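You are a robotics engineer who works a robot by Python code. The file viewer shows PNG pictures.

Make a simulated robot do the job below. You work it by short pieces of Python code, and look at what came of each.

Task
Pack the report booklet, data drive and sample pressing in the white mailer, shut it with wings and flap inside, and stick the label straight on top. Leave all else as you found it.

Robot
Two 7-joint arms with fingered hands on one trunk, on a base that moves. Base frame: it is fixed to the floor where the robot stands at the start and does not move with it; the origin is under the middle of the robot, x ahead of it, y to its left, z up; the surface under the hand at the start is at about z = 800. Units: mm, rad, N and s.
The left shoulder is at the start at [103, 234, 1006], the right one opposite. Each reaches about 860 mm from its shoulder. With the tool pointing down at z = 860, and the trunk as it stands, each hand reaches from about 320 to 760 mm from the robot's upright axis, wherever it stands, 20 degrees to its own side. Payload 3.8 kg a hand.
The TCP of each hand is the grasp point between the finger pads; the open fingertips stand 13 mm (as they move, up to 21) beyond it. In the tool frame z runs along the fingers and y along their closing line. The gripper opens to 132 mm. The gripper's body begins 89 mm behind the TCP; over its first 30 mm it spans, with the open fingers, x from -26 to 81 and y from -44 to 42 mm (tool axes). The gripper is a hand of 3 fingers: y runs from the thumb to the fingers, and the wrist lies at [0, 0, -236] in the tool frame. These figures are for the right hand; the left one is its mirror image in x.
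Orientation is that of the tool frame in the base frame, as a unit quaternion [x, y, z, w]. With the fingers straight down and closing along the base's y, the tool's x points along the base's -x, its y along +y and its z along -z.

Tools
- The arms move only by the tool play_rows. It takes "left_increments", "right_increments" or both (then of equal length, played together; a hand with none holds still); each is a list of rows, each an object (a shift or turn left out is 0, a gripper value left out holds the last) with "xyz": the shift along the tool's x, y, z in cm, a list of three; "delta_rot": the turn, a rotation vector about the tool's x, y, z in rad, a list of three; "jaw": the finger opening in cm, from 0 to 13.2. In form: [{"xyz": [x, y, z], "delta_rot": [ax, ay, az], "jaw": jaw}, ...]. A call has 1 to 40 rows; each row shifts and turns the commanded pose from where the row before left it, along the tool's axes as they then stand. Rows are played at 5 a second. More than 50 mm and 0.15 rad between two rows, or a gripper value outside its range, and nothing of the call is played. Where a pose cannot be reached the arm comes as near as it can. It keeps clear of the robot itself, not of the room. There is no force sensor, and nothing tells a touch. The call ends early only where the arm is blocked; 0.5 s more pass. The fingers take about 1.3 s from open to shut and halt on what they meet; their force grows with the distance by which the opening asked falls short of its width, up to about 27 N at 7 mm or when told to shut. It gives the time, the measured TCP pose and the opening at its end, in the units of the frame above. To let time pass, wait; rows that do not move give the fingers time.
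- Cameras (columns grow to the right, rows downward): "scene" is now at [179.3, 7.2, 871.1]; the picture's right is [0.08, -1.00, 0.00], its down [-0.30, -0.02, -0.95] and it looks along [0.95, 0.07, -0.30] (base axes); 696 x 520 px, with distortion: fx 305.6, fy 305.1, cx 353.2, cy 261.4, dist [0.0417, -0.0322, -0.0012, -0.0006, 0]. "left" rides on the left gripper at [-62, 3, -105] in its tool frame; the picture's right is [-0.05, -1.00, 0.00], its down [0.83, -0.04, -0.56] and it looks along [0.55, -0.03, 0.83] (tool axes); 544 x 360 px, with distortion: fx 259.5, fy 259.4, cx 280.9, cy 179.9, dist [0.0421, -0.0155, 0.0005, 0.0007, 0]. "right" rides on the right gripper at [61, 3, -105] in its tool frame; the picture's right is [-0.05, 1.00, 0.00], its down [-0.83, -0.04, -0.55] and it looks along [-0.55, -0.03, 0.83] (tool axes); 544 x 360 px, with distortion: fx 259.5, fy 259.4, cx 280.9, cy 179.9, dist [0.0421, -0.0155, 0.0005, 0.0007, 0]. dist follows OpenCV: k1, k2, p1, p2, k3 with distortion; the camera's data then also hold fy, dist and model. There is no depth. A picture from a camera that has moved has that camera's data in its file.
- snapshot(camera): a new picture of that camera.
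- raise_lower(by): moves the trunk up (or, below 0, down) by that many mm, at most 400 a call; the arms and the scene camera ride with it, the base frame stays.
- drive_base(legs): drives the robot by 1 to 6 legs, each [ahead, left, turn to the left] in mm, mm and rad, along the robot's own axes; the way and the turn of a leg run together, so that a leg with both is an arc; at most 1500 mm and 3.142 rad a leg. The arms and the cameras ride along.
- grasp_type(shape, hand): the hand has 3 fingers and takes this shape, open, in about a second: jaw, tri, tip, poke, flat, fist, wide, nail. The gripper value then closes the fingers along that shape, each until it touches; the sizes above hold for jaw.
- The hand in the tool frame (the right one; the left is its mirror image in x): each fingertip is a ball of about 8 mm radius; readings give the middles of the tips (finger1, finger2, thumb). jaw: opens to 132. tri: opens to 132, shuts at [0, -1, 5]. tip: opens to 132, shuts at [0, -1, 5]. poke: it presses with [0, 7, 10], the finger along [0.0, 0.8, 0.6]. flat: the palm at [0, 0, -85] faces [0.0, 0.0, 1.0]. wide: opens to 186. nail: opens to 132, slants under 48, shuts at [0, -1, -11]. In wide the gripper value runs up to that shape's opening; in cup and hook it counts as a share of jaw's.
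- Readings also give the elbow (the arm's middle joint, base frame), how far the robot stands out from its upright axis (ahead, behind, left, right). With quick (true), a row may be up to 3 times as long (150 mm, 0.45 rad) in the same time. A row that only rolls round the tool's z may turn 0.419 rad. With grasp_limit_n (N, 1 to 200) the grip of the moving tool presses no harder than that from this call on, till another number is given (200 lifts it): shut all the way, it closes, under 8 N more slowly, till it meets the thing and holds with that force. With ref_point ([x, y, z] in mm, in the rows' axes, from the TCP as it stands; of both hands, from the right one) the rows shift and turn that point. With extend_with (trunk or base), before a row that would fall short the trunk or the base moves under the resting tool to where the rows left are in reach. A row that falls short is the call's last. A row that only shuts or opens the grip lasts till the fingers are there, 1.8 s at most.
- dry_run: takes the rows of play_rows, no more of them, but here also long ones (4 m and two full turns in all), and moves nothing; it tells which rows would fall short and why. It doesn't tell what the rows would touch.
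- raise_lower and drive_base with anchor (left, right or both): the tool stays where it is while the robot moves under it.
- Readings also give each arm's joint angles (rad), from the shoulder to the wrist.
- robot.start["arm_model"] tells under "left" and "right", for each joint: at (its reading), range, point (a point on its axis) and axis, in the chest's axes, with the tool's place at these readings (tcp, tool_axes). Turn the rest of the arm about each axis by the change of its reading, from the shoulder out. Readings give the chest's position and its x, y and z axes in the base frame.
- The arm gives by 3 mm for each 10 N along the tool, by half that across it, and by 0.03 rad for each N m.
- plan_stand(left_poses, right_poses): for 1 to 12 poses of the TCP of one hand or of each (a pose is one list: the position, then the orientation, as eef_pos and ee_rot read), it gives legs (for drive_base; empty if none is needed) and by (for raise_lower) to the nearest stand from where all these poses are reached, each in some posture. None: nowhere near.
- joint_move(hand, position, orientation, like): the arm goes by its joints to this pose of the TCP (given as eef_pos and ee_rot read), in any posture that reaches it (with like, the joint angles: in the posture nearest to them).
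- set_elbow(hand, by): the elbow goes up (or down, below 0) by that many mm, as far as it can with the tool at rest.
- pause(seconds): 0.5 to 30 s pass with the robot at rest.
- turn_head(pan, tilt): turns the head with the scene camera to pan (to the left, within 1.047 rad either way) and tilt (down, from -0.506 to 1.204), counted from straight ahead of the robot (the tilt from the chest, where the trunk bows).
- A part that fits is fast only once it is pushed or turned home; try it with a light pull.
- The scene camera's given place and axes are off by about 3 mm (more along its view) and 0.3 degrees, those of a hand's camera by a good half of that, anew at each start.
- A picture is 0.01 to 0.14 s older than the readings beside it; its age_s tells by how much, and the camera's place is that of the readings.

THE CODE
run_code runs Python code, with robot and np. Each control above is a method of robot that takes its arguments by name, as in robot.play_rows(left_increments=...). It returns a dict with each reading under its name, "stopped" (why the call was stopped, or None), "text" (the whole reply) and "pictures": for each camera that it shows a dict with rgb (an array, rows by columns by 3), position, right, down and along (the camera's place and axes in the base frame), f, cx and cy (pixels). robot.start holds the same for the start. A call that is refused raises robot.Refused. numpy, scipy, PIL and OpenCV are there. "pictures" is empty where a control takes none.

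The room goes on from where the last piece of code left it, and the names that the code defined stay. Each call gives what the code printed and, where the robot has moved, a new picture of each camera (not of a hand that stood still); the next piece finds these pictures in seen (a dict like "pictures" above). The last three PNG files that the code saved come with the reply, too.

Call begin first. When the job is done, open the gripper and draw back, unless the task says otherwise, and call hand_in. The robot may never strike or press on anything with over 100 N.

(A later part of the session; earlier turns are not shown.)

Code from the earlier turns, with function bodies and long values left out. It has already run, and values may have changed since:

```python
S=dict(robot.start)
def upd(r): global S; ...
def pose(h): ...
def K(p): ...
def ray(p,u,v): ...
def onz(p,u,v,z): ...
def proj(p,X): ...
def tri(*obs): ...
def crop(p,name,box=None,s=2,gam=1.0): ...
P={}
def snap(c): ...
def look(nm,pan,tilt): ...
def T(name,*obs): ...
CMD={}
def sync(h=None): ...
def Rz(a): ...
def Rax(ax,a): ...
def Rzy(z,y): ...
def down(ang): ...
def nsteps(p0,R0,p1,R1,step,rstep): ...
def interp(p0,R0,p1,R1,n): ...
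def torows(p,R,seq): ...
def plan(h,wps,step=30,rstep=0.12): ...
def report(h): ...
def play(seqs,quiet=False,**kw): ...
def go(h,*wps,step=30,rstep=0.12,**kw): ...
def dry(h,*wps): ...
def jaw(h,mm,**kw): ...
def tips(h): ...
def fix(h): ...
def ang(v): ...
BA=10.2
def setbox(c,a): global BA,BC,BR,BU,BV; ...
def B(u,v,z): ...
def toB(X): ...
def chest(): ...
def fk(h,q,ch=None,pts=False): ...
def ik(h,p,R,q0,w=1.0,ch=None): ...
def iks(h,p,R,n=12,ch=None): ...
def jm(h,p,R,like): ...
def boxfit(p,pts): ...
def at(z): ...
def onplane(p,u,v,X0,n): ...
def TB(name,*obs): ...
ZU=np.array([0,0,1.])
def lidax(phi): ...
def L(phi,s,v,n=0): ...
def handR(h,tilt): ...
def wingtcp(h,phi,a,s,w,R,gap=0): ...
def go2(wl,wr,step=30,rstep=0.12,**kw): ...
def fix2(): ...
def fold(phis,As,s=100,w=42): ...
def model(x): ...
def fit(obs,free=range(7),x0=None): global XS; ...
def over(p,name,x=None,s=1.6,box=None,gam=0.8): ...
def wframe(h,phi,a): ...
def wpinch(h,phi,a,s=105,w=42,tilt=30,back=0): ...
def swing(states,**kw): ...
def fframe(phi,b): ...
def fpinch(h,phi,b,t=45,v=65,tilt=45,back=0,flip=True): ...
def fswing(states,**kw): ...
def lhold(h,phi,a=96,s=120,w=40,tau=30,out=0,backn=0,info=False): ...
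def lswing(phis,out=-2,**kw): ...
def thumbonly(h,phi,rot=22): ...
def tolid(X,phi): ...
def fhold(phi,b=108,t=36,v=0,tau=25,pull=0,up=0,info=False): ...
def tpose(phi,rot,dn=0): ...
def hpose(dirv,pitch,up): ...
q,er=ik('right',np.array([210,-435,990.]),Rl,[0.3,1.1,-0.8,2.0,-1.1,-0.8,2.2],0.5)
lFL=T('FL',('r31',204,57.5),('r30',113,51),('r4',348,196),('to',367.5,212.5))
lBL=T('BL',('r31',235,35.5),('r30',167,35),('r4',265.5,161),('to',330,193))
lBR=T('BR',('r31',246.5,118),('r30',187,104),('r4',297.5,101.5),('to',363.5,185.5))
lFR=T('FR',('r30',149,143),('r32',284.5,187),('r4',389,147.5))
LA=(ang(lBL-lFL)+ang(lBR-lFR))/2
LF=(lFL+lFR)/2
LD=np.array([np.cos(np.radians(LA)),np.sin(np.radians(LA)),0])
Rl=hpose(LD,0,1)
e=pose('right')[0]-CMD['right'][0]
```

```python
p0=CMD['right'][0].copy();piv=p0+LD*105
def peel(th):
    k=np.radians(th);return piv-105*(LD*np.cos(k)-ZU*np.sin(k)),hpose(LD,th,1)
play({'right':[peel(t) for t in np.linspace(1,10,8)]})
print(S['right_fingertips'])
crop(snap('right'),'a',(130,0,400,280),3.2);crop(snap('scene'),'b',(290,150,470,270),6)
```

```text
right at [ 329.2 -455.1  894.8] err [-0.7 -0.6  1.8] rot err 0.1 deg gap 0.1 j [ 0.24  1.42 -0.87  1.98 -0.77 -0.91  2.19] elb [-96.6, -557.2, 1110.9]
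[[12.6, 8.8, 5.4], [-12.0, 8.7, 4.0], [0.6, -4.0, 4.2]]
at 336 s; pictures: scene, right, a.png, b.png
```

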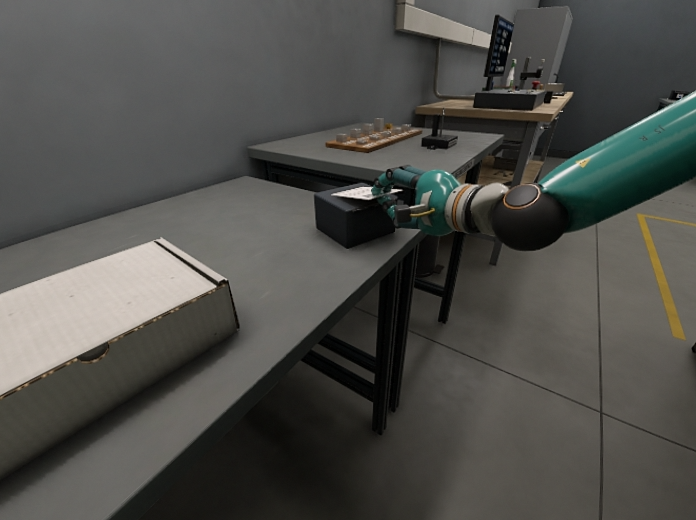

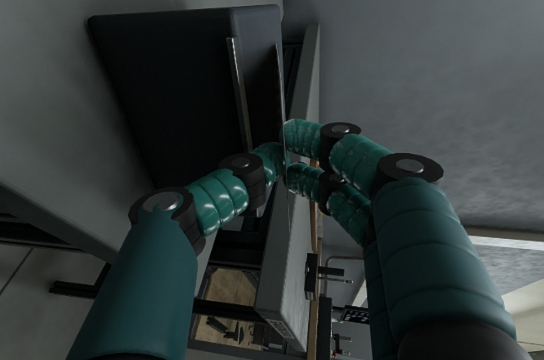

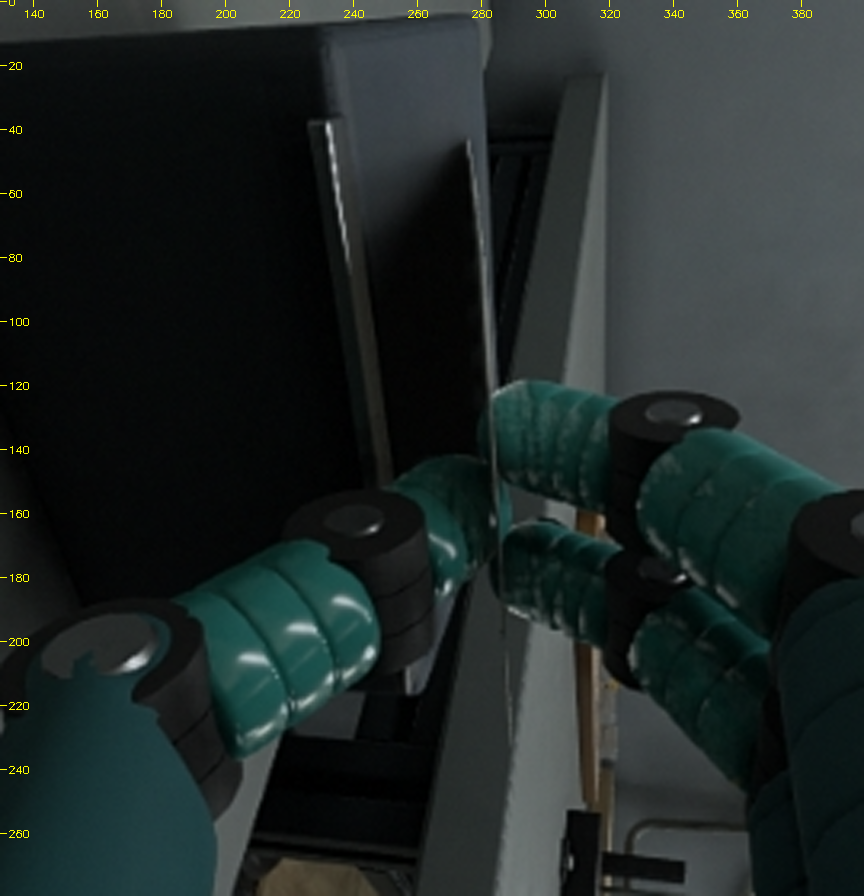

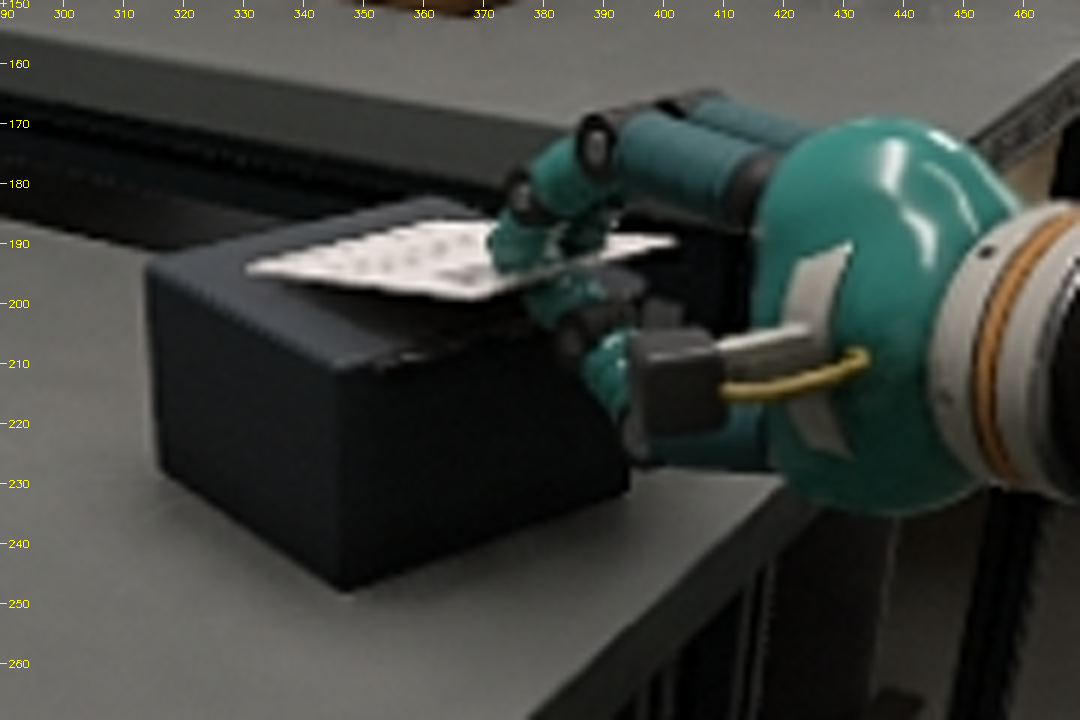

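```python
go('right',(CMD['right'][0]+ZU*12,None),step=3)
go('right',(CMD['right'][0]+ZU*45-LD*10,None),step=12)
print(S['right_fingertips'])
P['r34']=snap('right');crop(P['r34'],'a',(130,0,400,280),3.2);crop(snap('scene'),'b',(290,120,470,260),6)
```

```text
right at [ 329.7 -455.9  906.8] err [-0.2 -1.4  1.8] rot err 0.2 deg gap 0.1 j [ 0.24  1.45 -0.85  2.01 -0.74 -0.92  2.18] elb [-97.0, -559.0, 1125.3]
right at [ 321.  -451.4  950.9] err [1.  1.4 0.9] rot err 0.1 deg gap 0.1 j [ 0.22  1.58 -0.8   2.15 -0.64 -0.94  2.16] elb [-101.5, -561.9, 1162.9]
[[12.6, 8.8, 5.4], [-12.0, 8.7, 4.0], [0.6, -4.0, 4.2]]
at 338 s; pictures: scene, right, a.png, b.png
```

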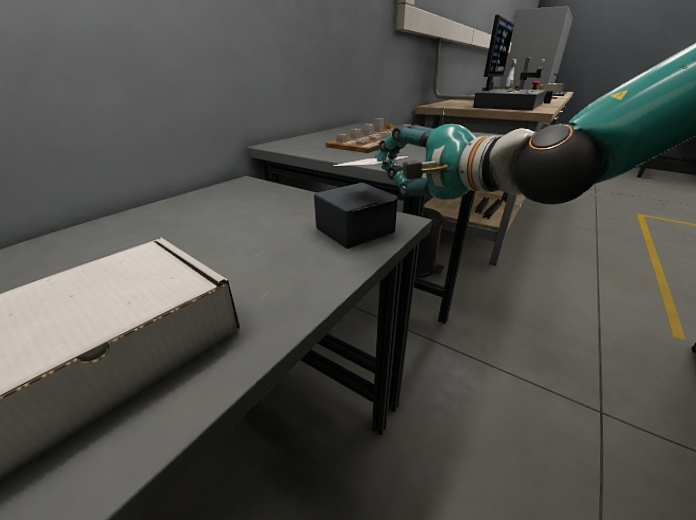

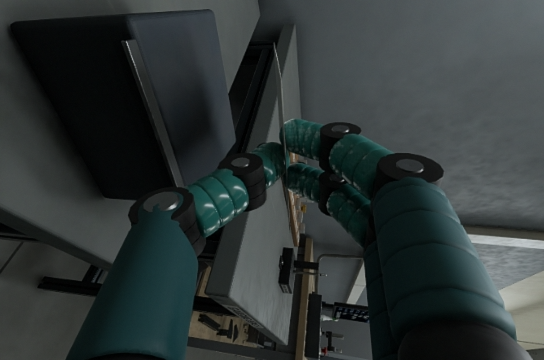

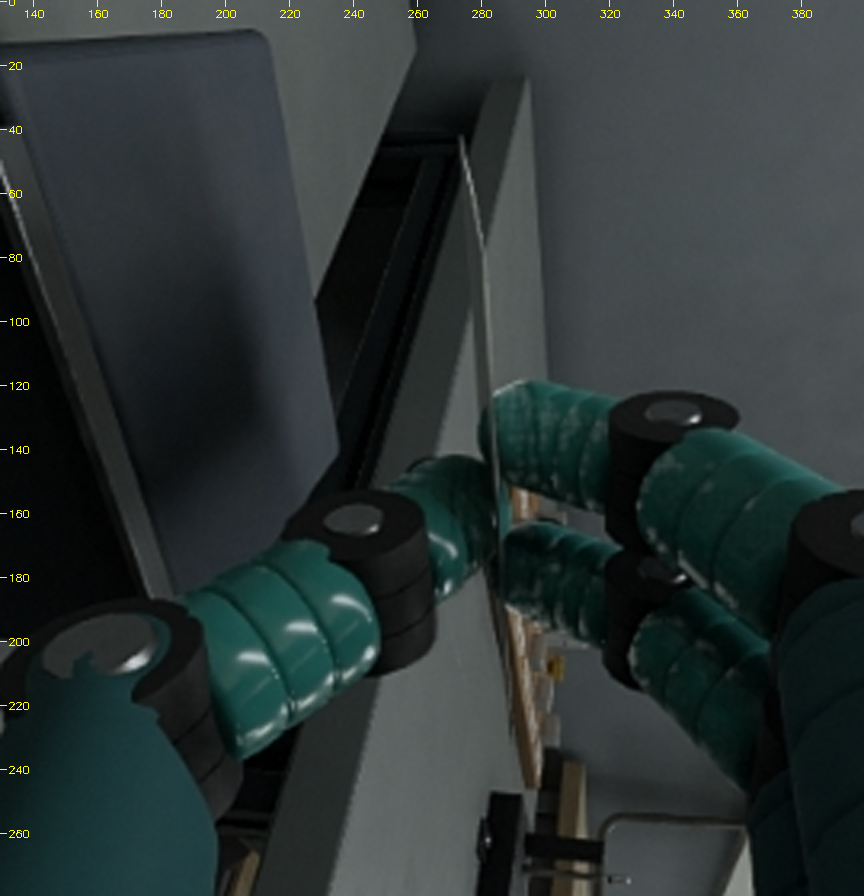

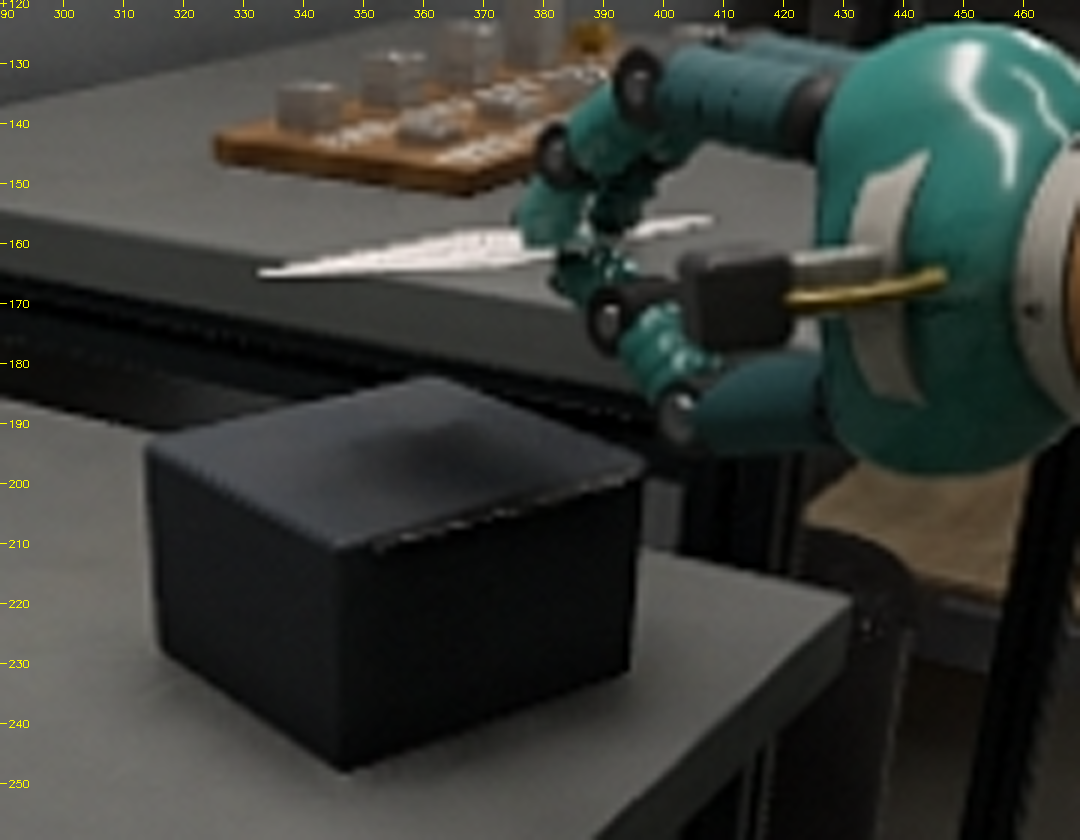

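```python
upd(robot.turn_head(pan=-0.08,tilt=0.5))
TH=23
Rq=hpose(BU,TH,1)
far=B(56,0,874)
def lpose(h=0,du=0,dv=0,yaw=0,th=None):
    R=Rz(yaw)@hpose(BU,TH if th is None else th,1)
    return far+BU*du+BV*dv+ZU*h-R@np.array([0,-3,105.]),R
go('right',([320,-330,975],hpose(BU,18,1)),lpose(50),lpose(28),step=25,rstep=0.08)
fix('right')
go('left',(B(20,130,965),down(180+BA)),step=30)
P['l18']=snap('left');P['tp']=snap('scene');P['r35']=snap('right')
crop(P['l18'],'a',s=2);crop(P['tp'],'b',(230,130,530,370),3.5);print(S['right_fingertips'])
```

```text
right at [341.7 -38.4 946.3] err [ 1.4 -0.2  0.5] rot err 0.1 deg gap 0.1 j [ 0.91  0.57 -1.15  2.14 -0.2  -1.58  1.37] elb [105.4, -351.5, 997.5]
right at [340.1 -38.  946.2] err [-0.2  0.2  0.4] rot err 0.2 deg gap 0.1 j [ 0.91  0.57 -1.15  2.14 -0.2  -1.58  1.37] elb [105.4, -351.5, 997.5]
left at [388.7  95.2 969.9] err [ 0.1 -1.2  4.9] rot err 0.3 deg gap 99.8 j [ 1.51  0.62 -1.09  1.25 -1.69  1.68  1.  ] elb [183.0, 312.0, 1178.8]
[[11.8, 7.8, 5.0], [-12.0, 8.7, 4.0], [0.6, -4.0, 4.2]]
at 346 s; pictures: scene, right, left, a.png, b.png
```

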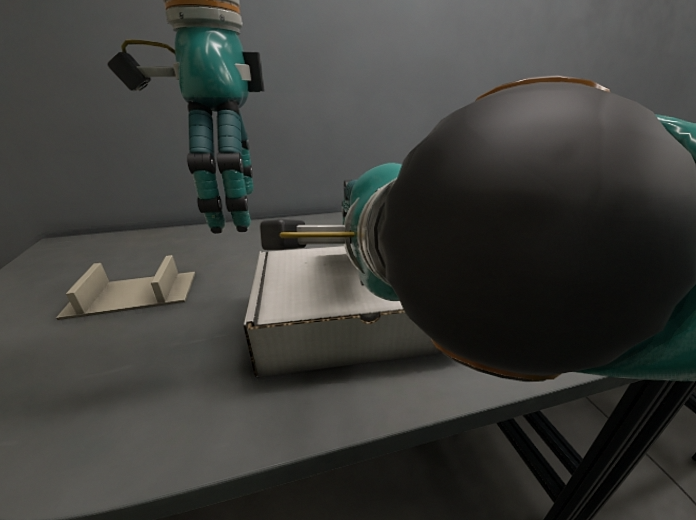

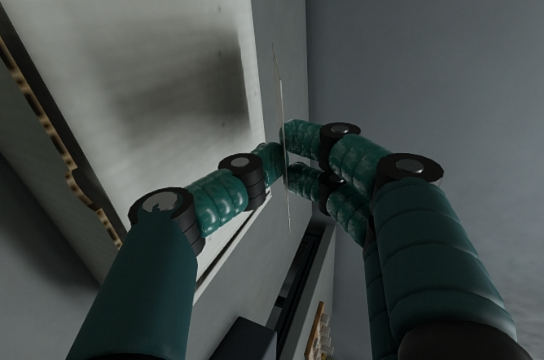

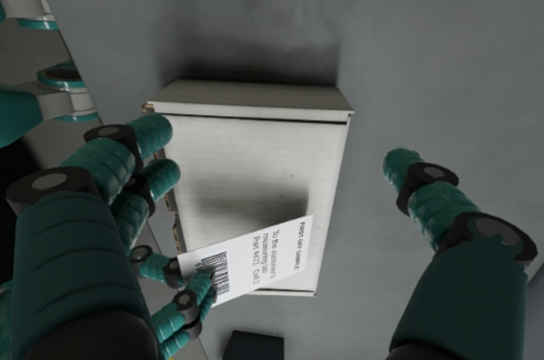

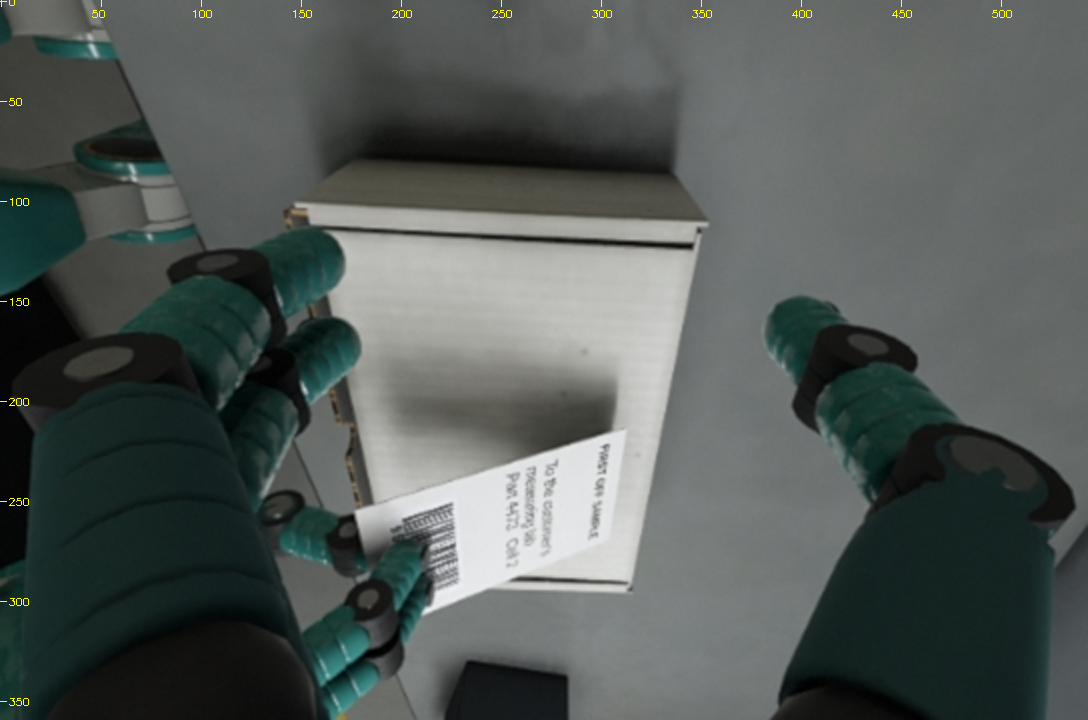

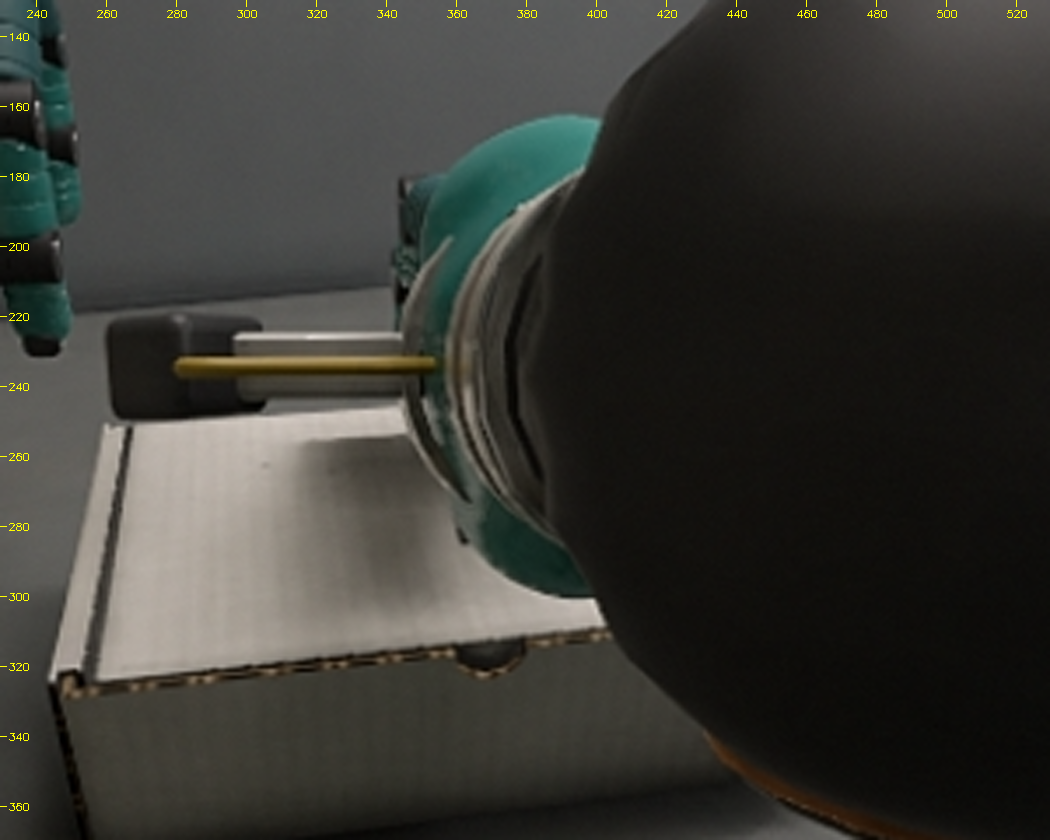

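```python
go('left',(B(70,60,990),down(180+BA-25)),step=30)
P['l19']=snap('left')
crop(P['l19'],'a',(80,20,400,300),3.4);crop(P['l18'],'b',(130,80,370,320),4.2);crop(P['r35'],'c',(240,20,320,250),4)
```

```text
left at [445.7  30.5 993.6] err [ 1.4 -0.4  3.6] rot err 0.3 deg gap 99.8 j [ 1.71  0.27 -1.13  0.59 -1.69  1.66  0.29] elb [190.4, 184.5, 1207.9]
at 347 s; pictures: scene, left, a.png, b.png, c.png
```

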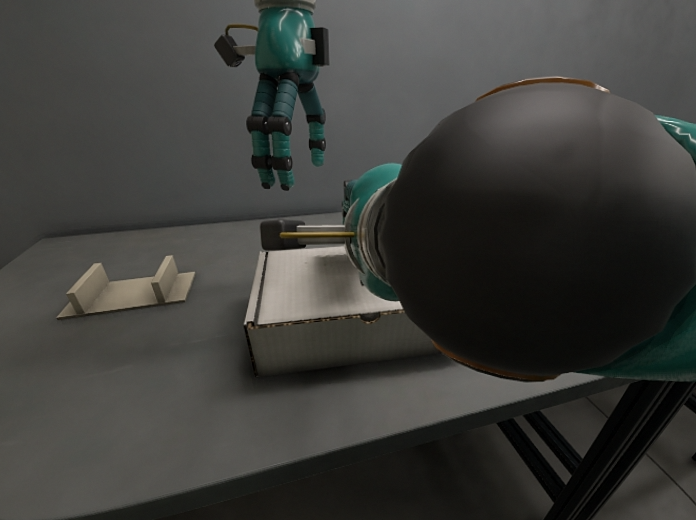

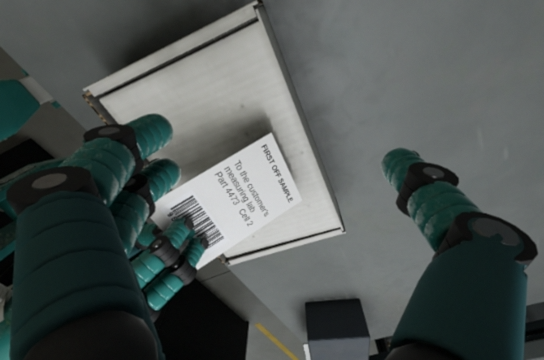

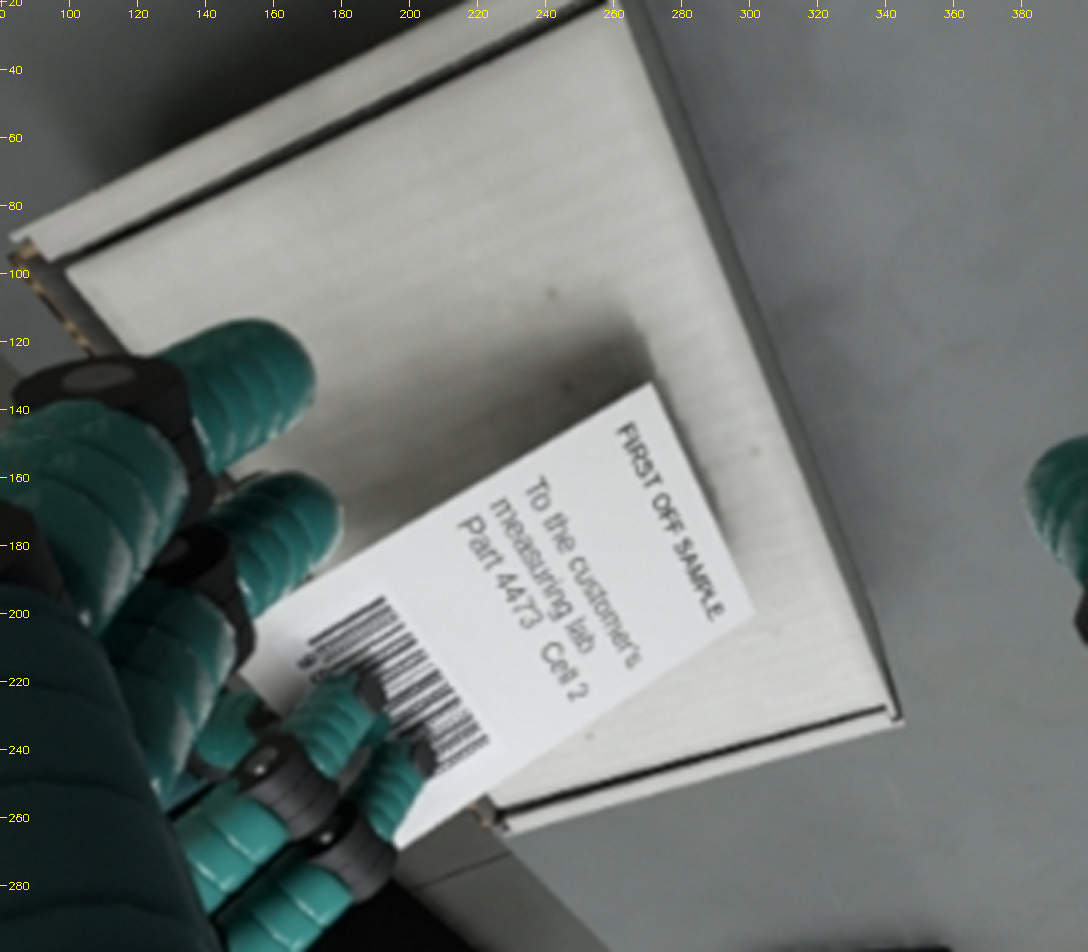

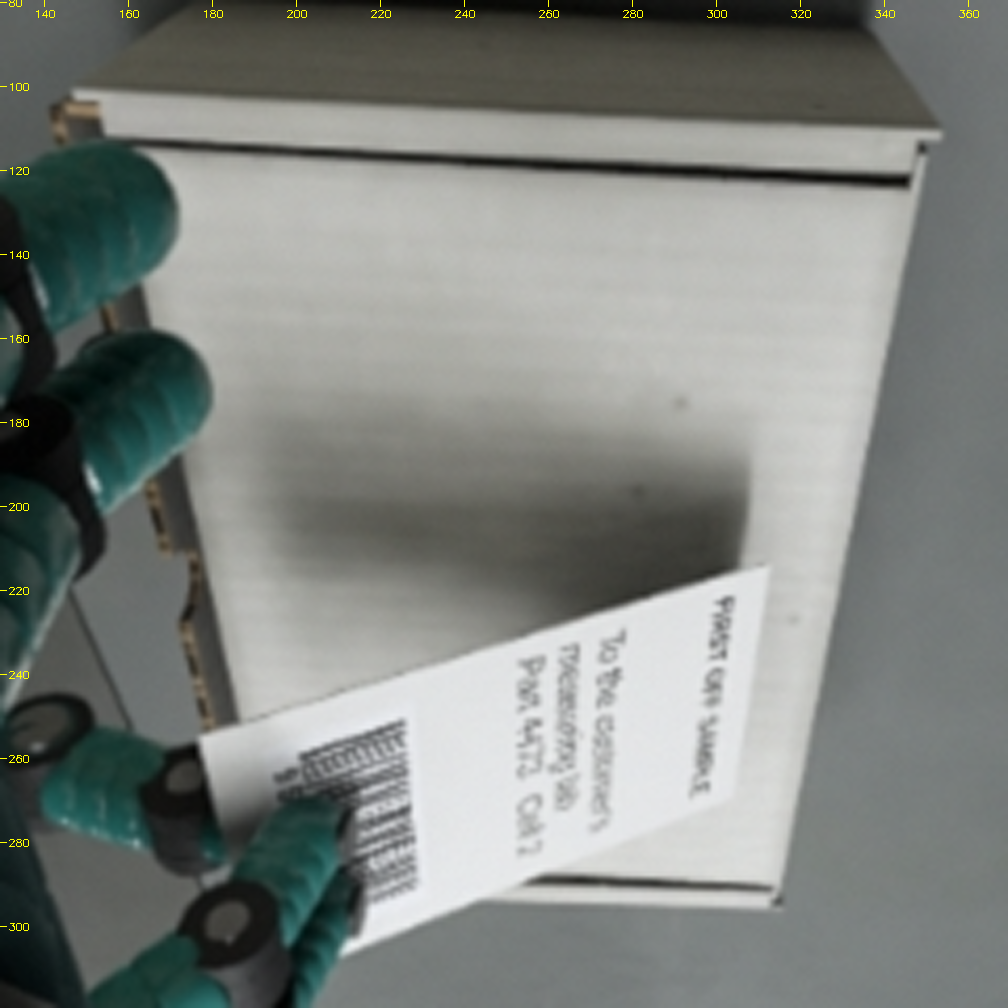

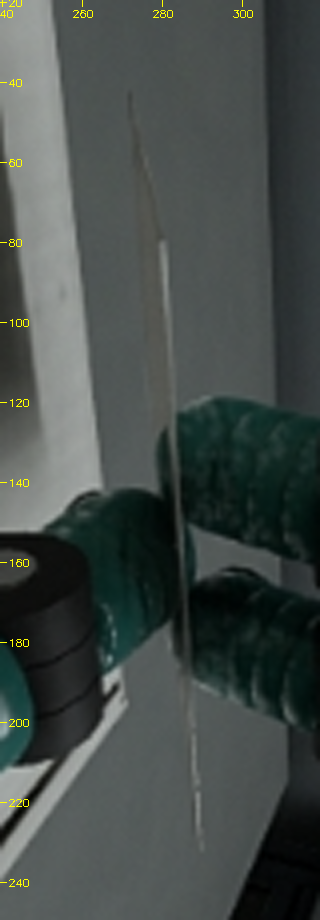

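```python
a=TB('far L',('l18',312.7,214),('l19',271.5,131.5));TB('far L+r',('l18',312.7,214),('l19',271.5,131.5),('r35',271.7,42))
b=TB('far R',('l18',303.5,269.5),('l19',301.5,201))
c=TB('near L',('l18',176.7,254.3),('r35',280,79.5))
d_=TB('near R',('l18',210,307),('l19',196,270),('r35',289.7,232))
print('far edge',ang(a-b)-90,'left side',ang(a-c),'right side',ang(b-d_))
for n,pts in {'l18':[(146.5,100.5),(354,111),(316,295.5),(345.5,122.5),(313,291),(160,113.5)],'l19':[(82,89),(345,231.5),(228,264),(339.5,227),(226,258.5),(98,98)]}.items():
    print(n,[toB(onz(P[n],u,v,873.5)) for u,v in pts])
TB('speck',('l18',291.5,175),('l19',241.5,105.5));TB('speck',('l18',318,226.7),('l19',301.5,152));TB('BRout',('l18',316,295.5),('l19',345,231.5));TB('FLout',('l18',146.5,100.5),('l19',82,89))
```

```text
far L [ 54.4  38.4 898.9] [0.3, 0.3]
far L+r [ 54.4  40.4 901.5] [0.5, 1.2, 0.8]
far R [ 53.4 -38.3 899.8] [1.1, 1.1]
near L [-47.5  41.2 951. ] [0.6, 0.6]
near R [-41.3 -36.2 949.3] [10.2, 7.3, 4.2]
far edge -0.769234433165181 left side -1.579991077494978 right side -1.2885508078121761
l18 [array([-81.5, 124.5, 873.5]), array([ 79.4, 125. , 873.5]), array([  81.1, -122.4,  873.5]), array([ 74.5, 115.3, 873.5]), array([  76. , -113. ,  873.5]), array([-73.4, 114.8, 873.5])]
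l19 [array([-81.9, 122.1, 873.5]), array([  79.5, -123.4,  873.5]), array([ -79.4, -123.1,  873.5]), array([  75.4, -113.7,  873.5]), array([ -76.5, -112.4,  873.5]), array([-75.3, 111.5, 873.5])]
speck [ 34.4  60.4 870.9] [0.8, 0.8]
speck [ 67.8  -2.8 871.7] [0.6, 0.6]
BRout [  80.1 -120.6  875.3] [0.7, 0.7]
FLout [-84.1 122.6 869.6] [0.8, 0.8]
at 347 s; pictures: none, as the robot has not moved
```

```python
pc,Rc=CMD['right'];piv=B(54,0.5,900.5)
Ry=Rz(1.3);pn=piv+Ry@(pc-piv)+BU*2-BV*0.5;Rn=Ry@Rc
go('right',(pn,Rn),(pn-ZU*20,Rn),step=7)
go('right',(pn-ZU*27,Rn),step=2.5)
P['l20']=snap('left');crop(P['l20'],'a',(80,20,400,300),3.4)
P['r36']=snap('right');crop(P['r36'],'b',(130,0,400,280),3)
for u,v in [(271.5,131.5)]: pass
Rpin=Rax(BV,-4)@handR('left',12)
jaw('left',0,grasp_limit_n=15)
b=np.array(S['left_fingertips'])@Rpin.T;print(b@BR)
```

```text
right at [340.1 -38.3 925.9] err [-2.5  2.3  0.1] rot err 0.1 deg gap 0.1 j [ 0.88  0.59 -1.18  2.11 -0.23 -1.51  1.4 ] elb [97.5, -361.5, 995.2]
right at [340.5 -40.  919.7] err [-2.1  0.6  0.9] rot err 0.3 deg gap 0.1 j [ 0.87  0.59 -1.19  2.1  -0.24 -1.5   1.41] elb [93.7, -361.9, 994.2]
left gap 0.3 [[-11.8, 4.4, 4.7], [12.1, 3.7, 5.3], [0.0, -8.1, 4.0]]
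[[ 12.2   3.3  -4.7]
 [-11.7   2.5  -6.8]
 [  0.2  -8.8  -2.2]]
at 354 s; pictures: scene, right, left, a.png, b.png
```

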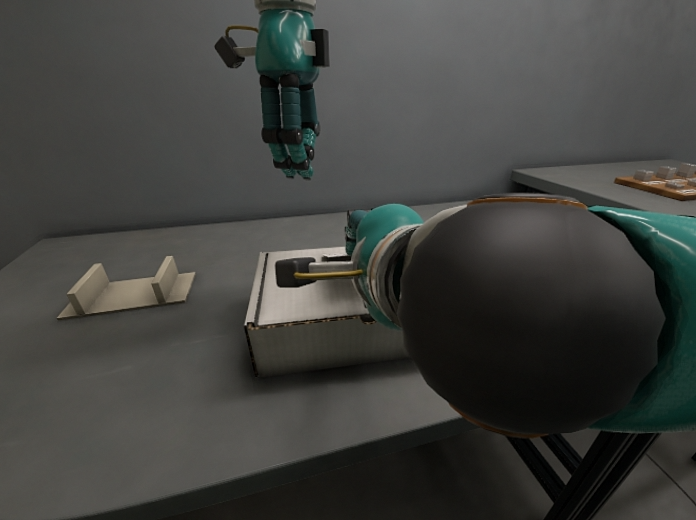

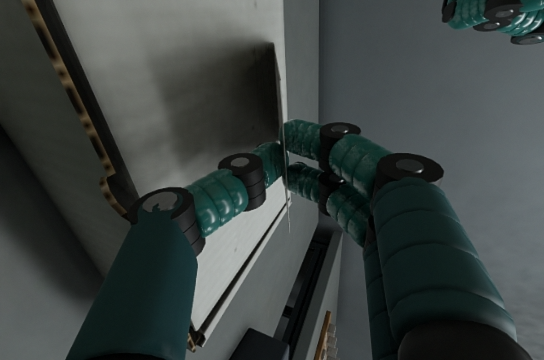

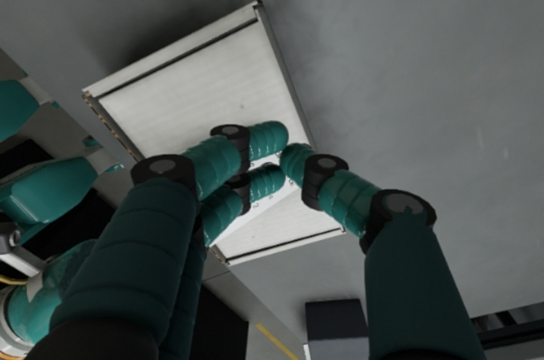

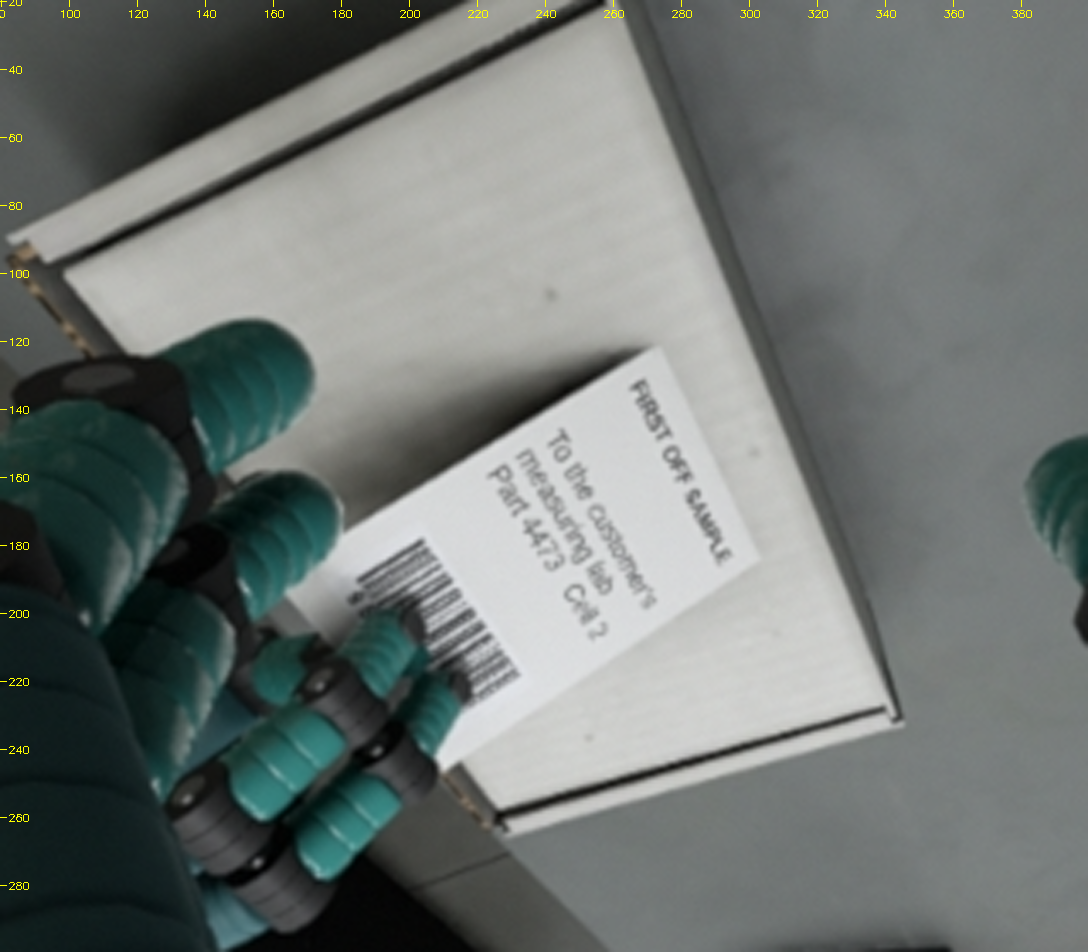

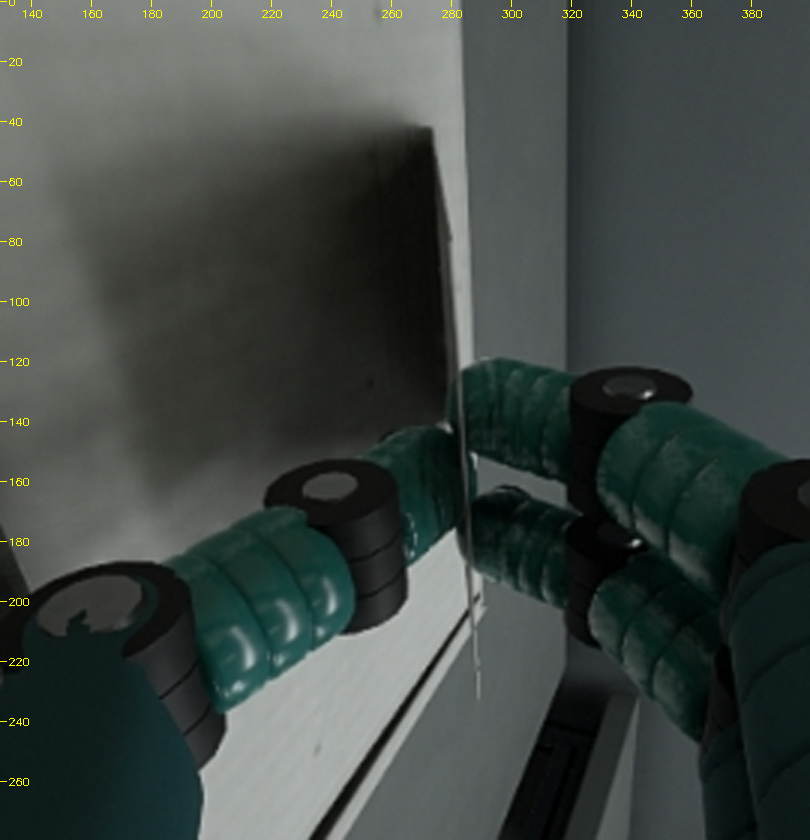

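```python
a=toB(onz(P['l20'],273.7,121,873.3));b=toB(onz(P['l20'],303.5,184.5,873.3));print(a,b,ang(a-b)-90)
def pin(u,v,z,R=None):
    R=Rpin if R is None else R
    bb=np.array(S['left_fingertips'])@R.T;i=int(np.argmin(bb[:,2]))
    return B(u,v,z+8)-bb[i],R
go('left',pin(46,0,940),pin(46,0,895),step=20)
fix('left')
for z in (884,879,876,874,872.5,871):
    go('left',pin(46,0,z),step=4,quiet=True)
    print(z,pose('left')[0]-CMD['left'][0],toB(tips('left')[1]),S['left_fingertips'][1])
P['r37']=snap('right');crop(P['r37'],'b',(130,0,400,280),3)
```

```text
[ 54.8  39.1 873.3] [ 56.5 -37.1 873.3] 1.2792136594447214
left at [438.1 -34.  914.4] err [ 0.8 -1.5  4.6] rot err 0.4 deg gap 0.3 j [ 1.54  0.29 -1.15  0.81 -1.69  1.35 -0.7 ] elb [185.1, 209.2, 1153.9]
left at [437.5 -32.6 909.3] err [ 0.2 -0.1 -0.5] rot err 0.2 deg gap 0.3 j [ 1.53  0.28 -1.15  0.8  -1.69  1.35 -0.71] elb [191.3, 206.7, 1151.9]
884 [-1.  -0.   1.9] [ 45.    0.1 893.9] [11.3, 1.3, 4.0]
879 [0.4 1.1 1.9] [ 45.3  -0.5 890.6] [12.4, -0.6, 2.6]
876 [-0.1  0.5  5. ] [ 46.8  -0.3 889.4] [11.6, -1.4, 2.5]
874 [0.8 0.3 5.6] [ 46.1   1.  889.4] [12.2, -1.0, 0.6]
872.5 [ 6.2  3.1 12.2] [ 28.6  -2.1 896. ] [12.0, -5.4, -0.2]
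871 [ 5.7  3.  13.3] [ 28.1  -2.2 895.7] [12.0, -5.4, -0.2]
at 363 s; pictures: scene, right, left, b.png
```

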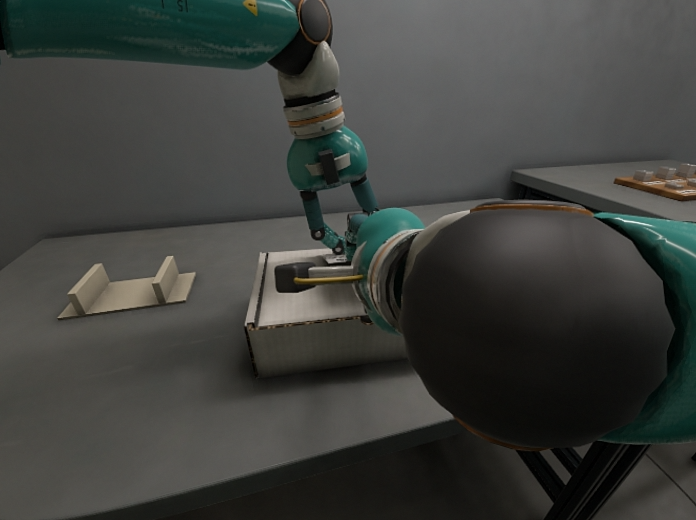

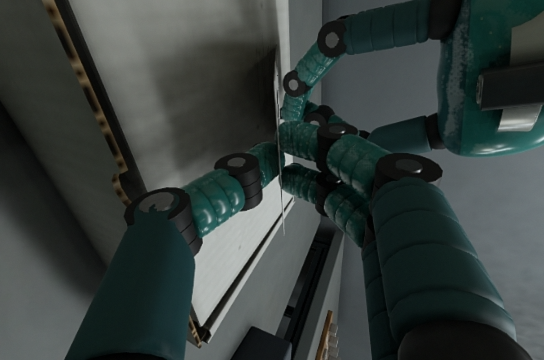

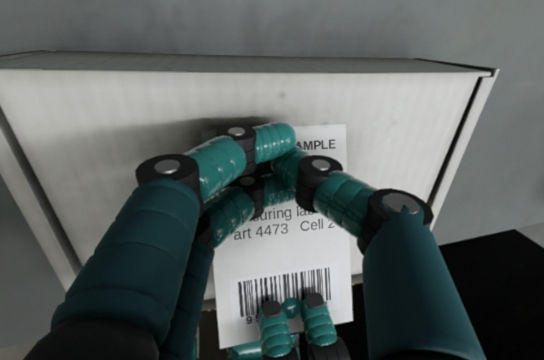

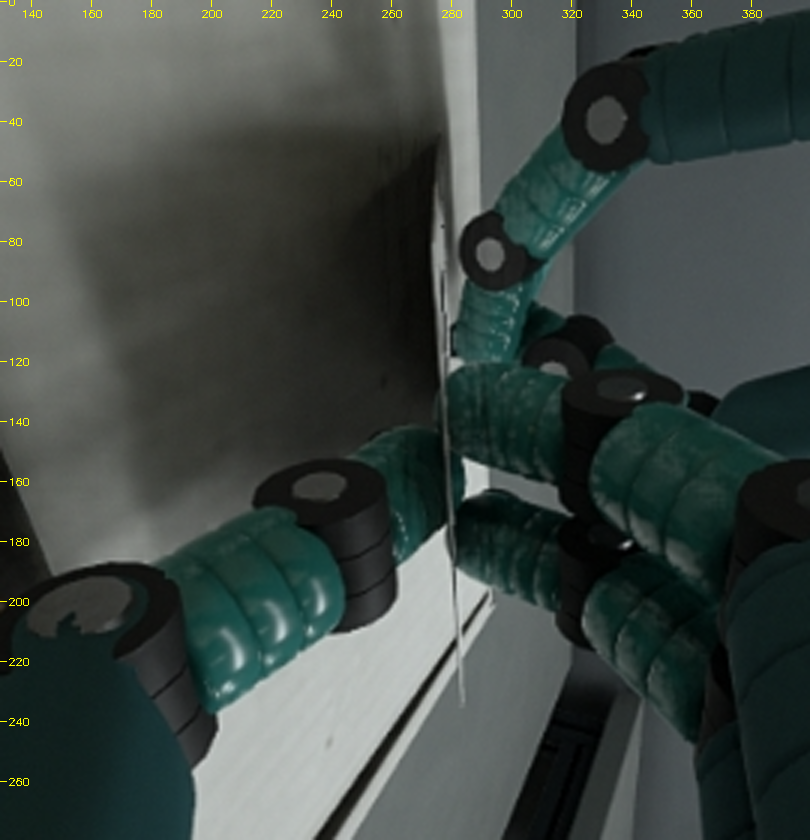

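```python
pm=pose('left')[0]
go('left',(np.array([pm[0],pm[1],CMD['left'][0][2]+9]),None),(pm+ZU*10,None),step=6)
upd(robot.pause(seconds=0.5));report('right');print(S['right_fingertips'],S['left_fingertips'],toB(tips('left')))
go('left',(CMD['left'][0]+ZU*35,None),step=12)
P['r38']=snap('right');crop(P['r38'],'b',(130,0,400,280),3)
P['l21']=snap('left');crop(P['l21'],'a',s=2)
```

```text
left at [417.3 -26.9 905.6] err [-2.1  1.4  0.4] rot err 0.1 deg gap 0.3 j [ 1.49  0.36 -1.16  0.99 -1.7   1.34 -0.61] elb [191.9, 235.1, 1143.8]
right at [343.5 -39.7 918.6] err [ 0.9  0.9 -0.2] rot err 0.1 deg gap 0.1 j [ 0.87  0.59 -1.19  2.1  -0.24 -1.5   1.41] elb [93.4, -361.0, 993.3]
[[11.9, 7.1, 3.9], [-11.8, 8.5, 3.8], [0.9, -5.1, 3.4]] [[-11.5, 0.1, 3.8], [12.0, -2.3, 1.9], [0.1, -4.0, 2.1]] [[ 50.    4.3 902.5]
 [ 26.4   2.4 903.2]
 [ 38.3   0.7 904.2]]
left at [417.5 -26.8 940.2] err [-1.9  1.5  0. ] rot err 0.1 deg gap 0.3 j [ 1.53  0.38 -1.12  1.02 -1.7   1.41 -0.59] elb [193.7, 235.9, 1161.3]
at 367 s; pictures: scene, right, left, b.png, a.png
```

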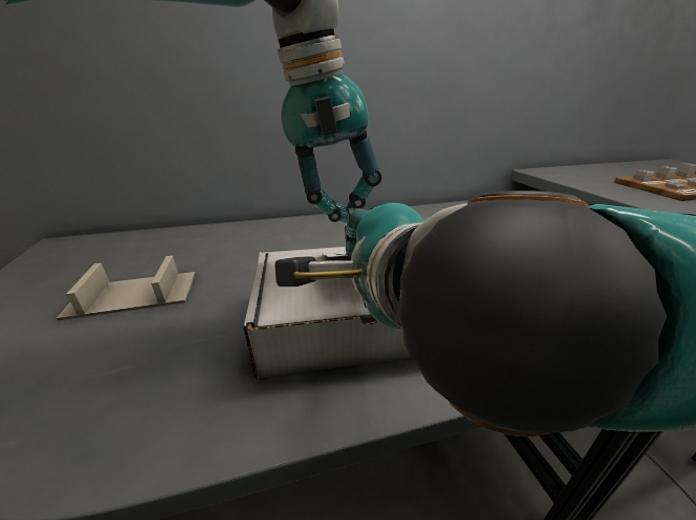

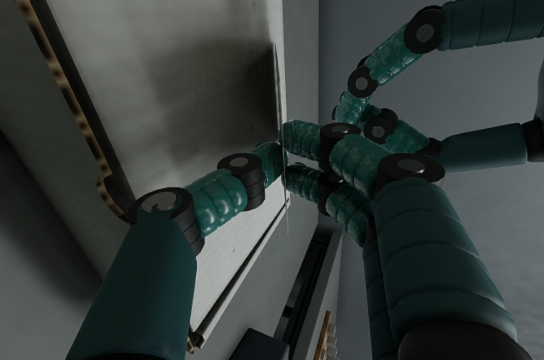

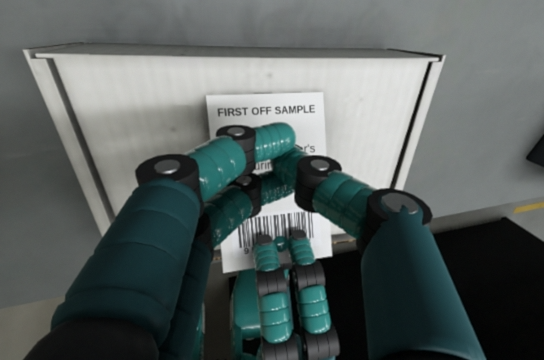

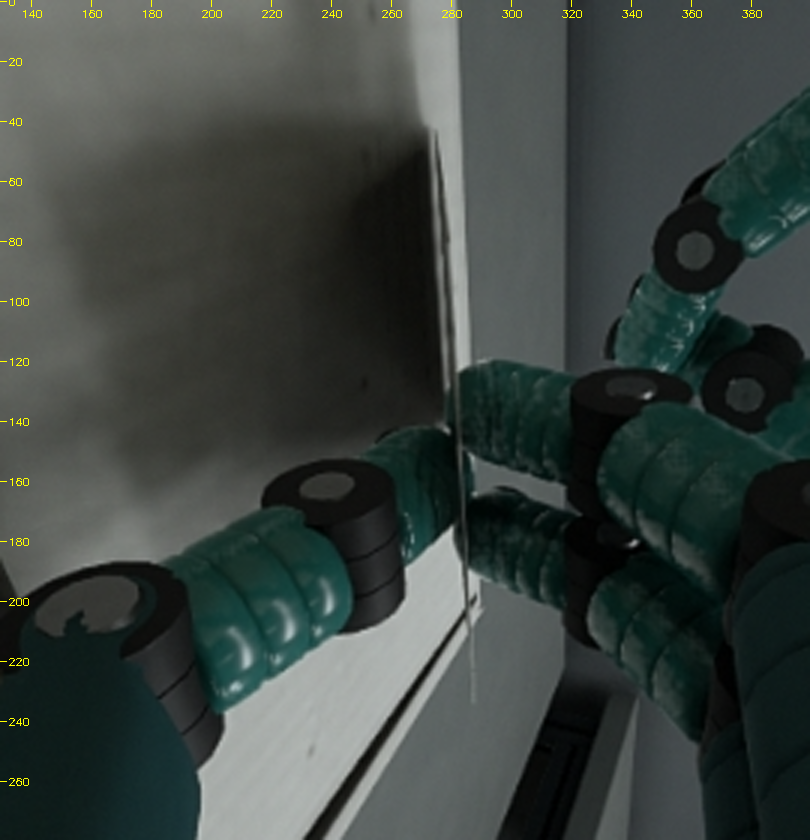

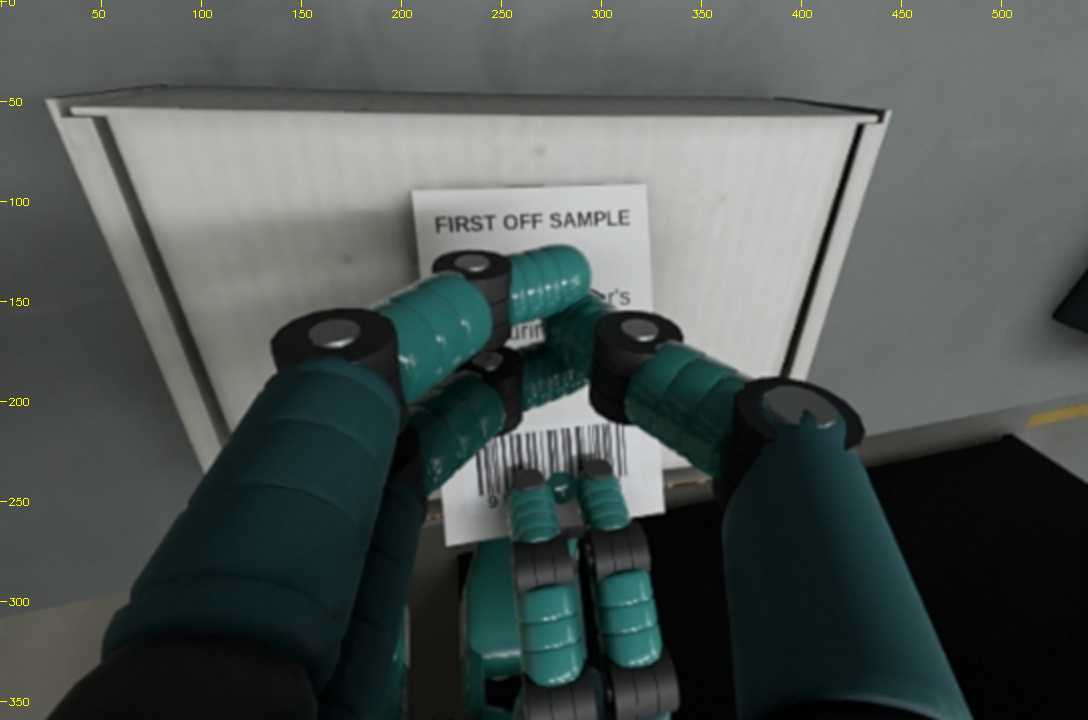

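```python
p=P['l21'];crop(p,'a',(10,30,460,130),2.6)
a=toB(onz(p,205.2,94.7,873.3));b=toB(onz(p,322.5,91.5,873.3));print(a,b,ang(a-b)-90)
c=toB(onz(p,22.5,49.5,873.5));d_=toB(onz(p,445.5,55,873.5));print(c,d_,ang(c-d_)-90)
for q1,q2 in [((51,58),(113,211)),((427,63),(391,187))]:
    c=toB(onz(p,*q1,873.5));d_=toB(onz(p,*q2,871));print(c,d_,ang(c-d_))
TB('nearL',('l21',222.5,273),('r38',279,79));TB('nearR',('l21',332,256),('r38',287.3,234));TB('farL',('l21',205.2,94.7),('r38',273,42.5))
```

```text
[ 56.3  39.7 873.3] [ 57.7 -37.3 873.3] 1.0621182176614212
[ 78.5 125.6 873.5] [  80.7 -123.9  873.5] 0.4922231468547693
[ 74.9 114.6 873.5] [-25.8 112.6 871. ] 1.0980284991658937
[  75.6 -111.3  873.5] [ -27.  -113.9  871. ] 1.4574568854031145
nearL [-46.9  38.1 923.7] [0.1, 0.1]
nearR [-45.5 -38.4 923.8] [0.1, 0.1]
farL [ 56.5  39.9 874.3] [0.3, 0.3]
at 367 s; pictures: a.png
```

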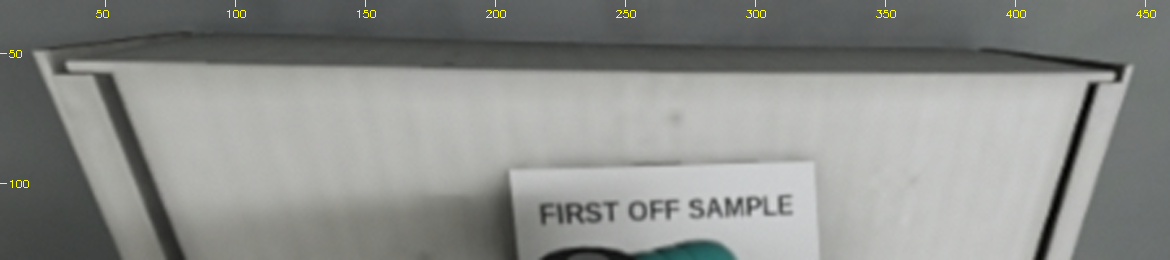

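```python
jaw('right',9)
P['l22']=snap('left');P['r39']=snap('right');crop(P['r39'],'b',(130,0,400,280),3);crop(P['l22'],'a',s=2)
Rpin=Rax(BV,-10)@handR('left',10)
bb=np.array(S['left_fingertips'])@Rpin.T;print(bb@BR)
def pin(u,v,zc): return B(u,v,zc)-bb[1],Rpin
go('left',pin(52,0,915),pin(52,0,897),step=12)
e=pose('left')[0]-CMD['left'][0];print(toB(tips('left')))
```

```text
right gap 6.8 [[11.9, 11.7, 5.4], [-11.6, 12.4, 6.0], [-0.8, -12.8, 3.3]]
[[ 12.   -0.6  -1.7]
 [-11.6  -2.6  -3.5]
 [  0.1  -4.3  -1.4]]
left at [441.  -26.6 900.9] err [-1.8  0.3  0.4] rot err 0.5 deg gap 0.3 j [ 1.5   0.34 -1.18  0.96 -1.8   1.3  -0.61] elb [189.0, 223.9, 1146.5]
[[ 73.8   2.4 899.2]
 [ 50.2   0.5 897.4]
 [ 61.9  -1.3 899.5]]
at 370 s; pictures: scene, right, left, b.png, a.png
```

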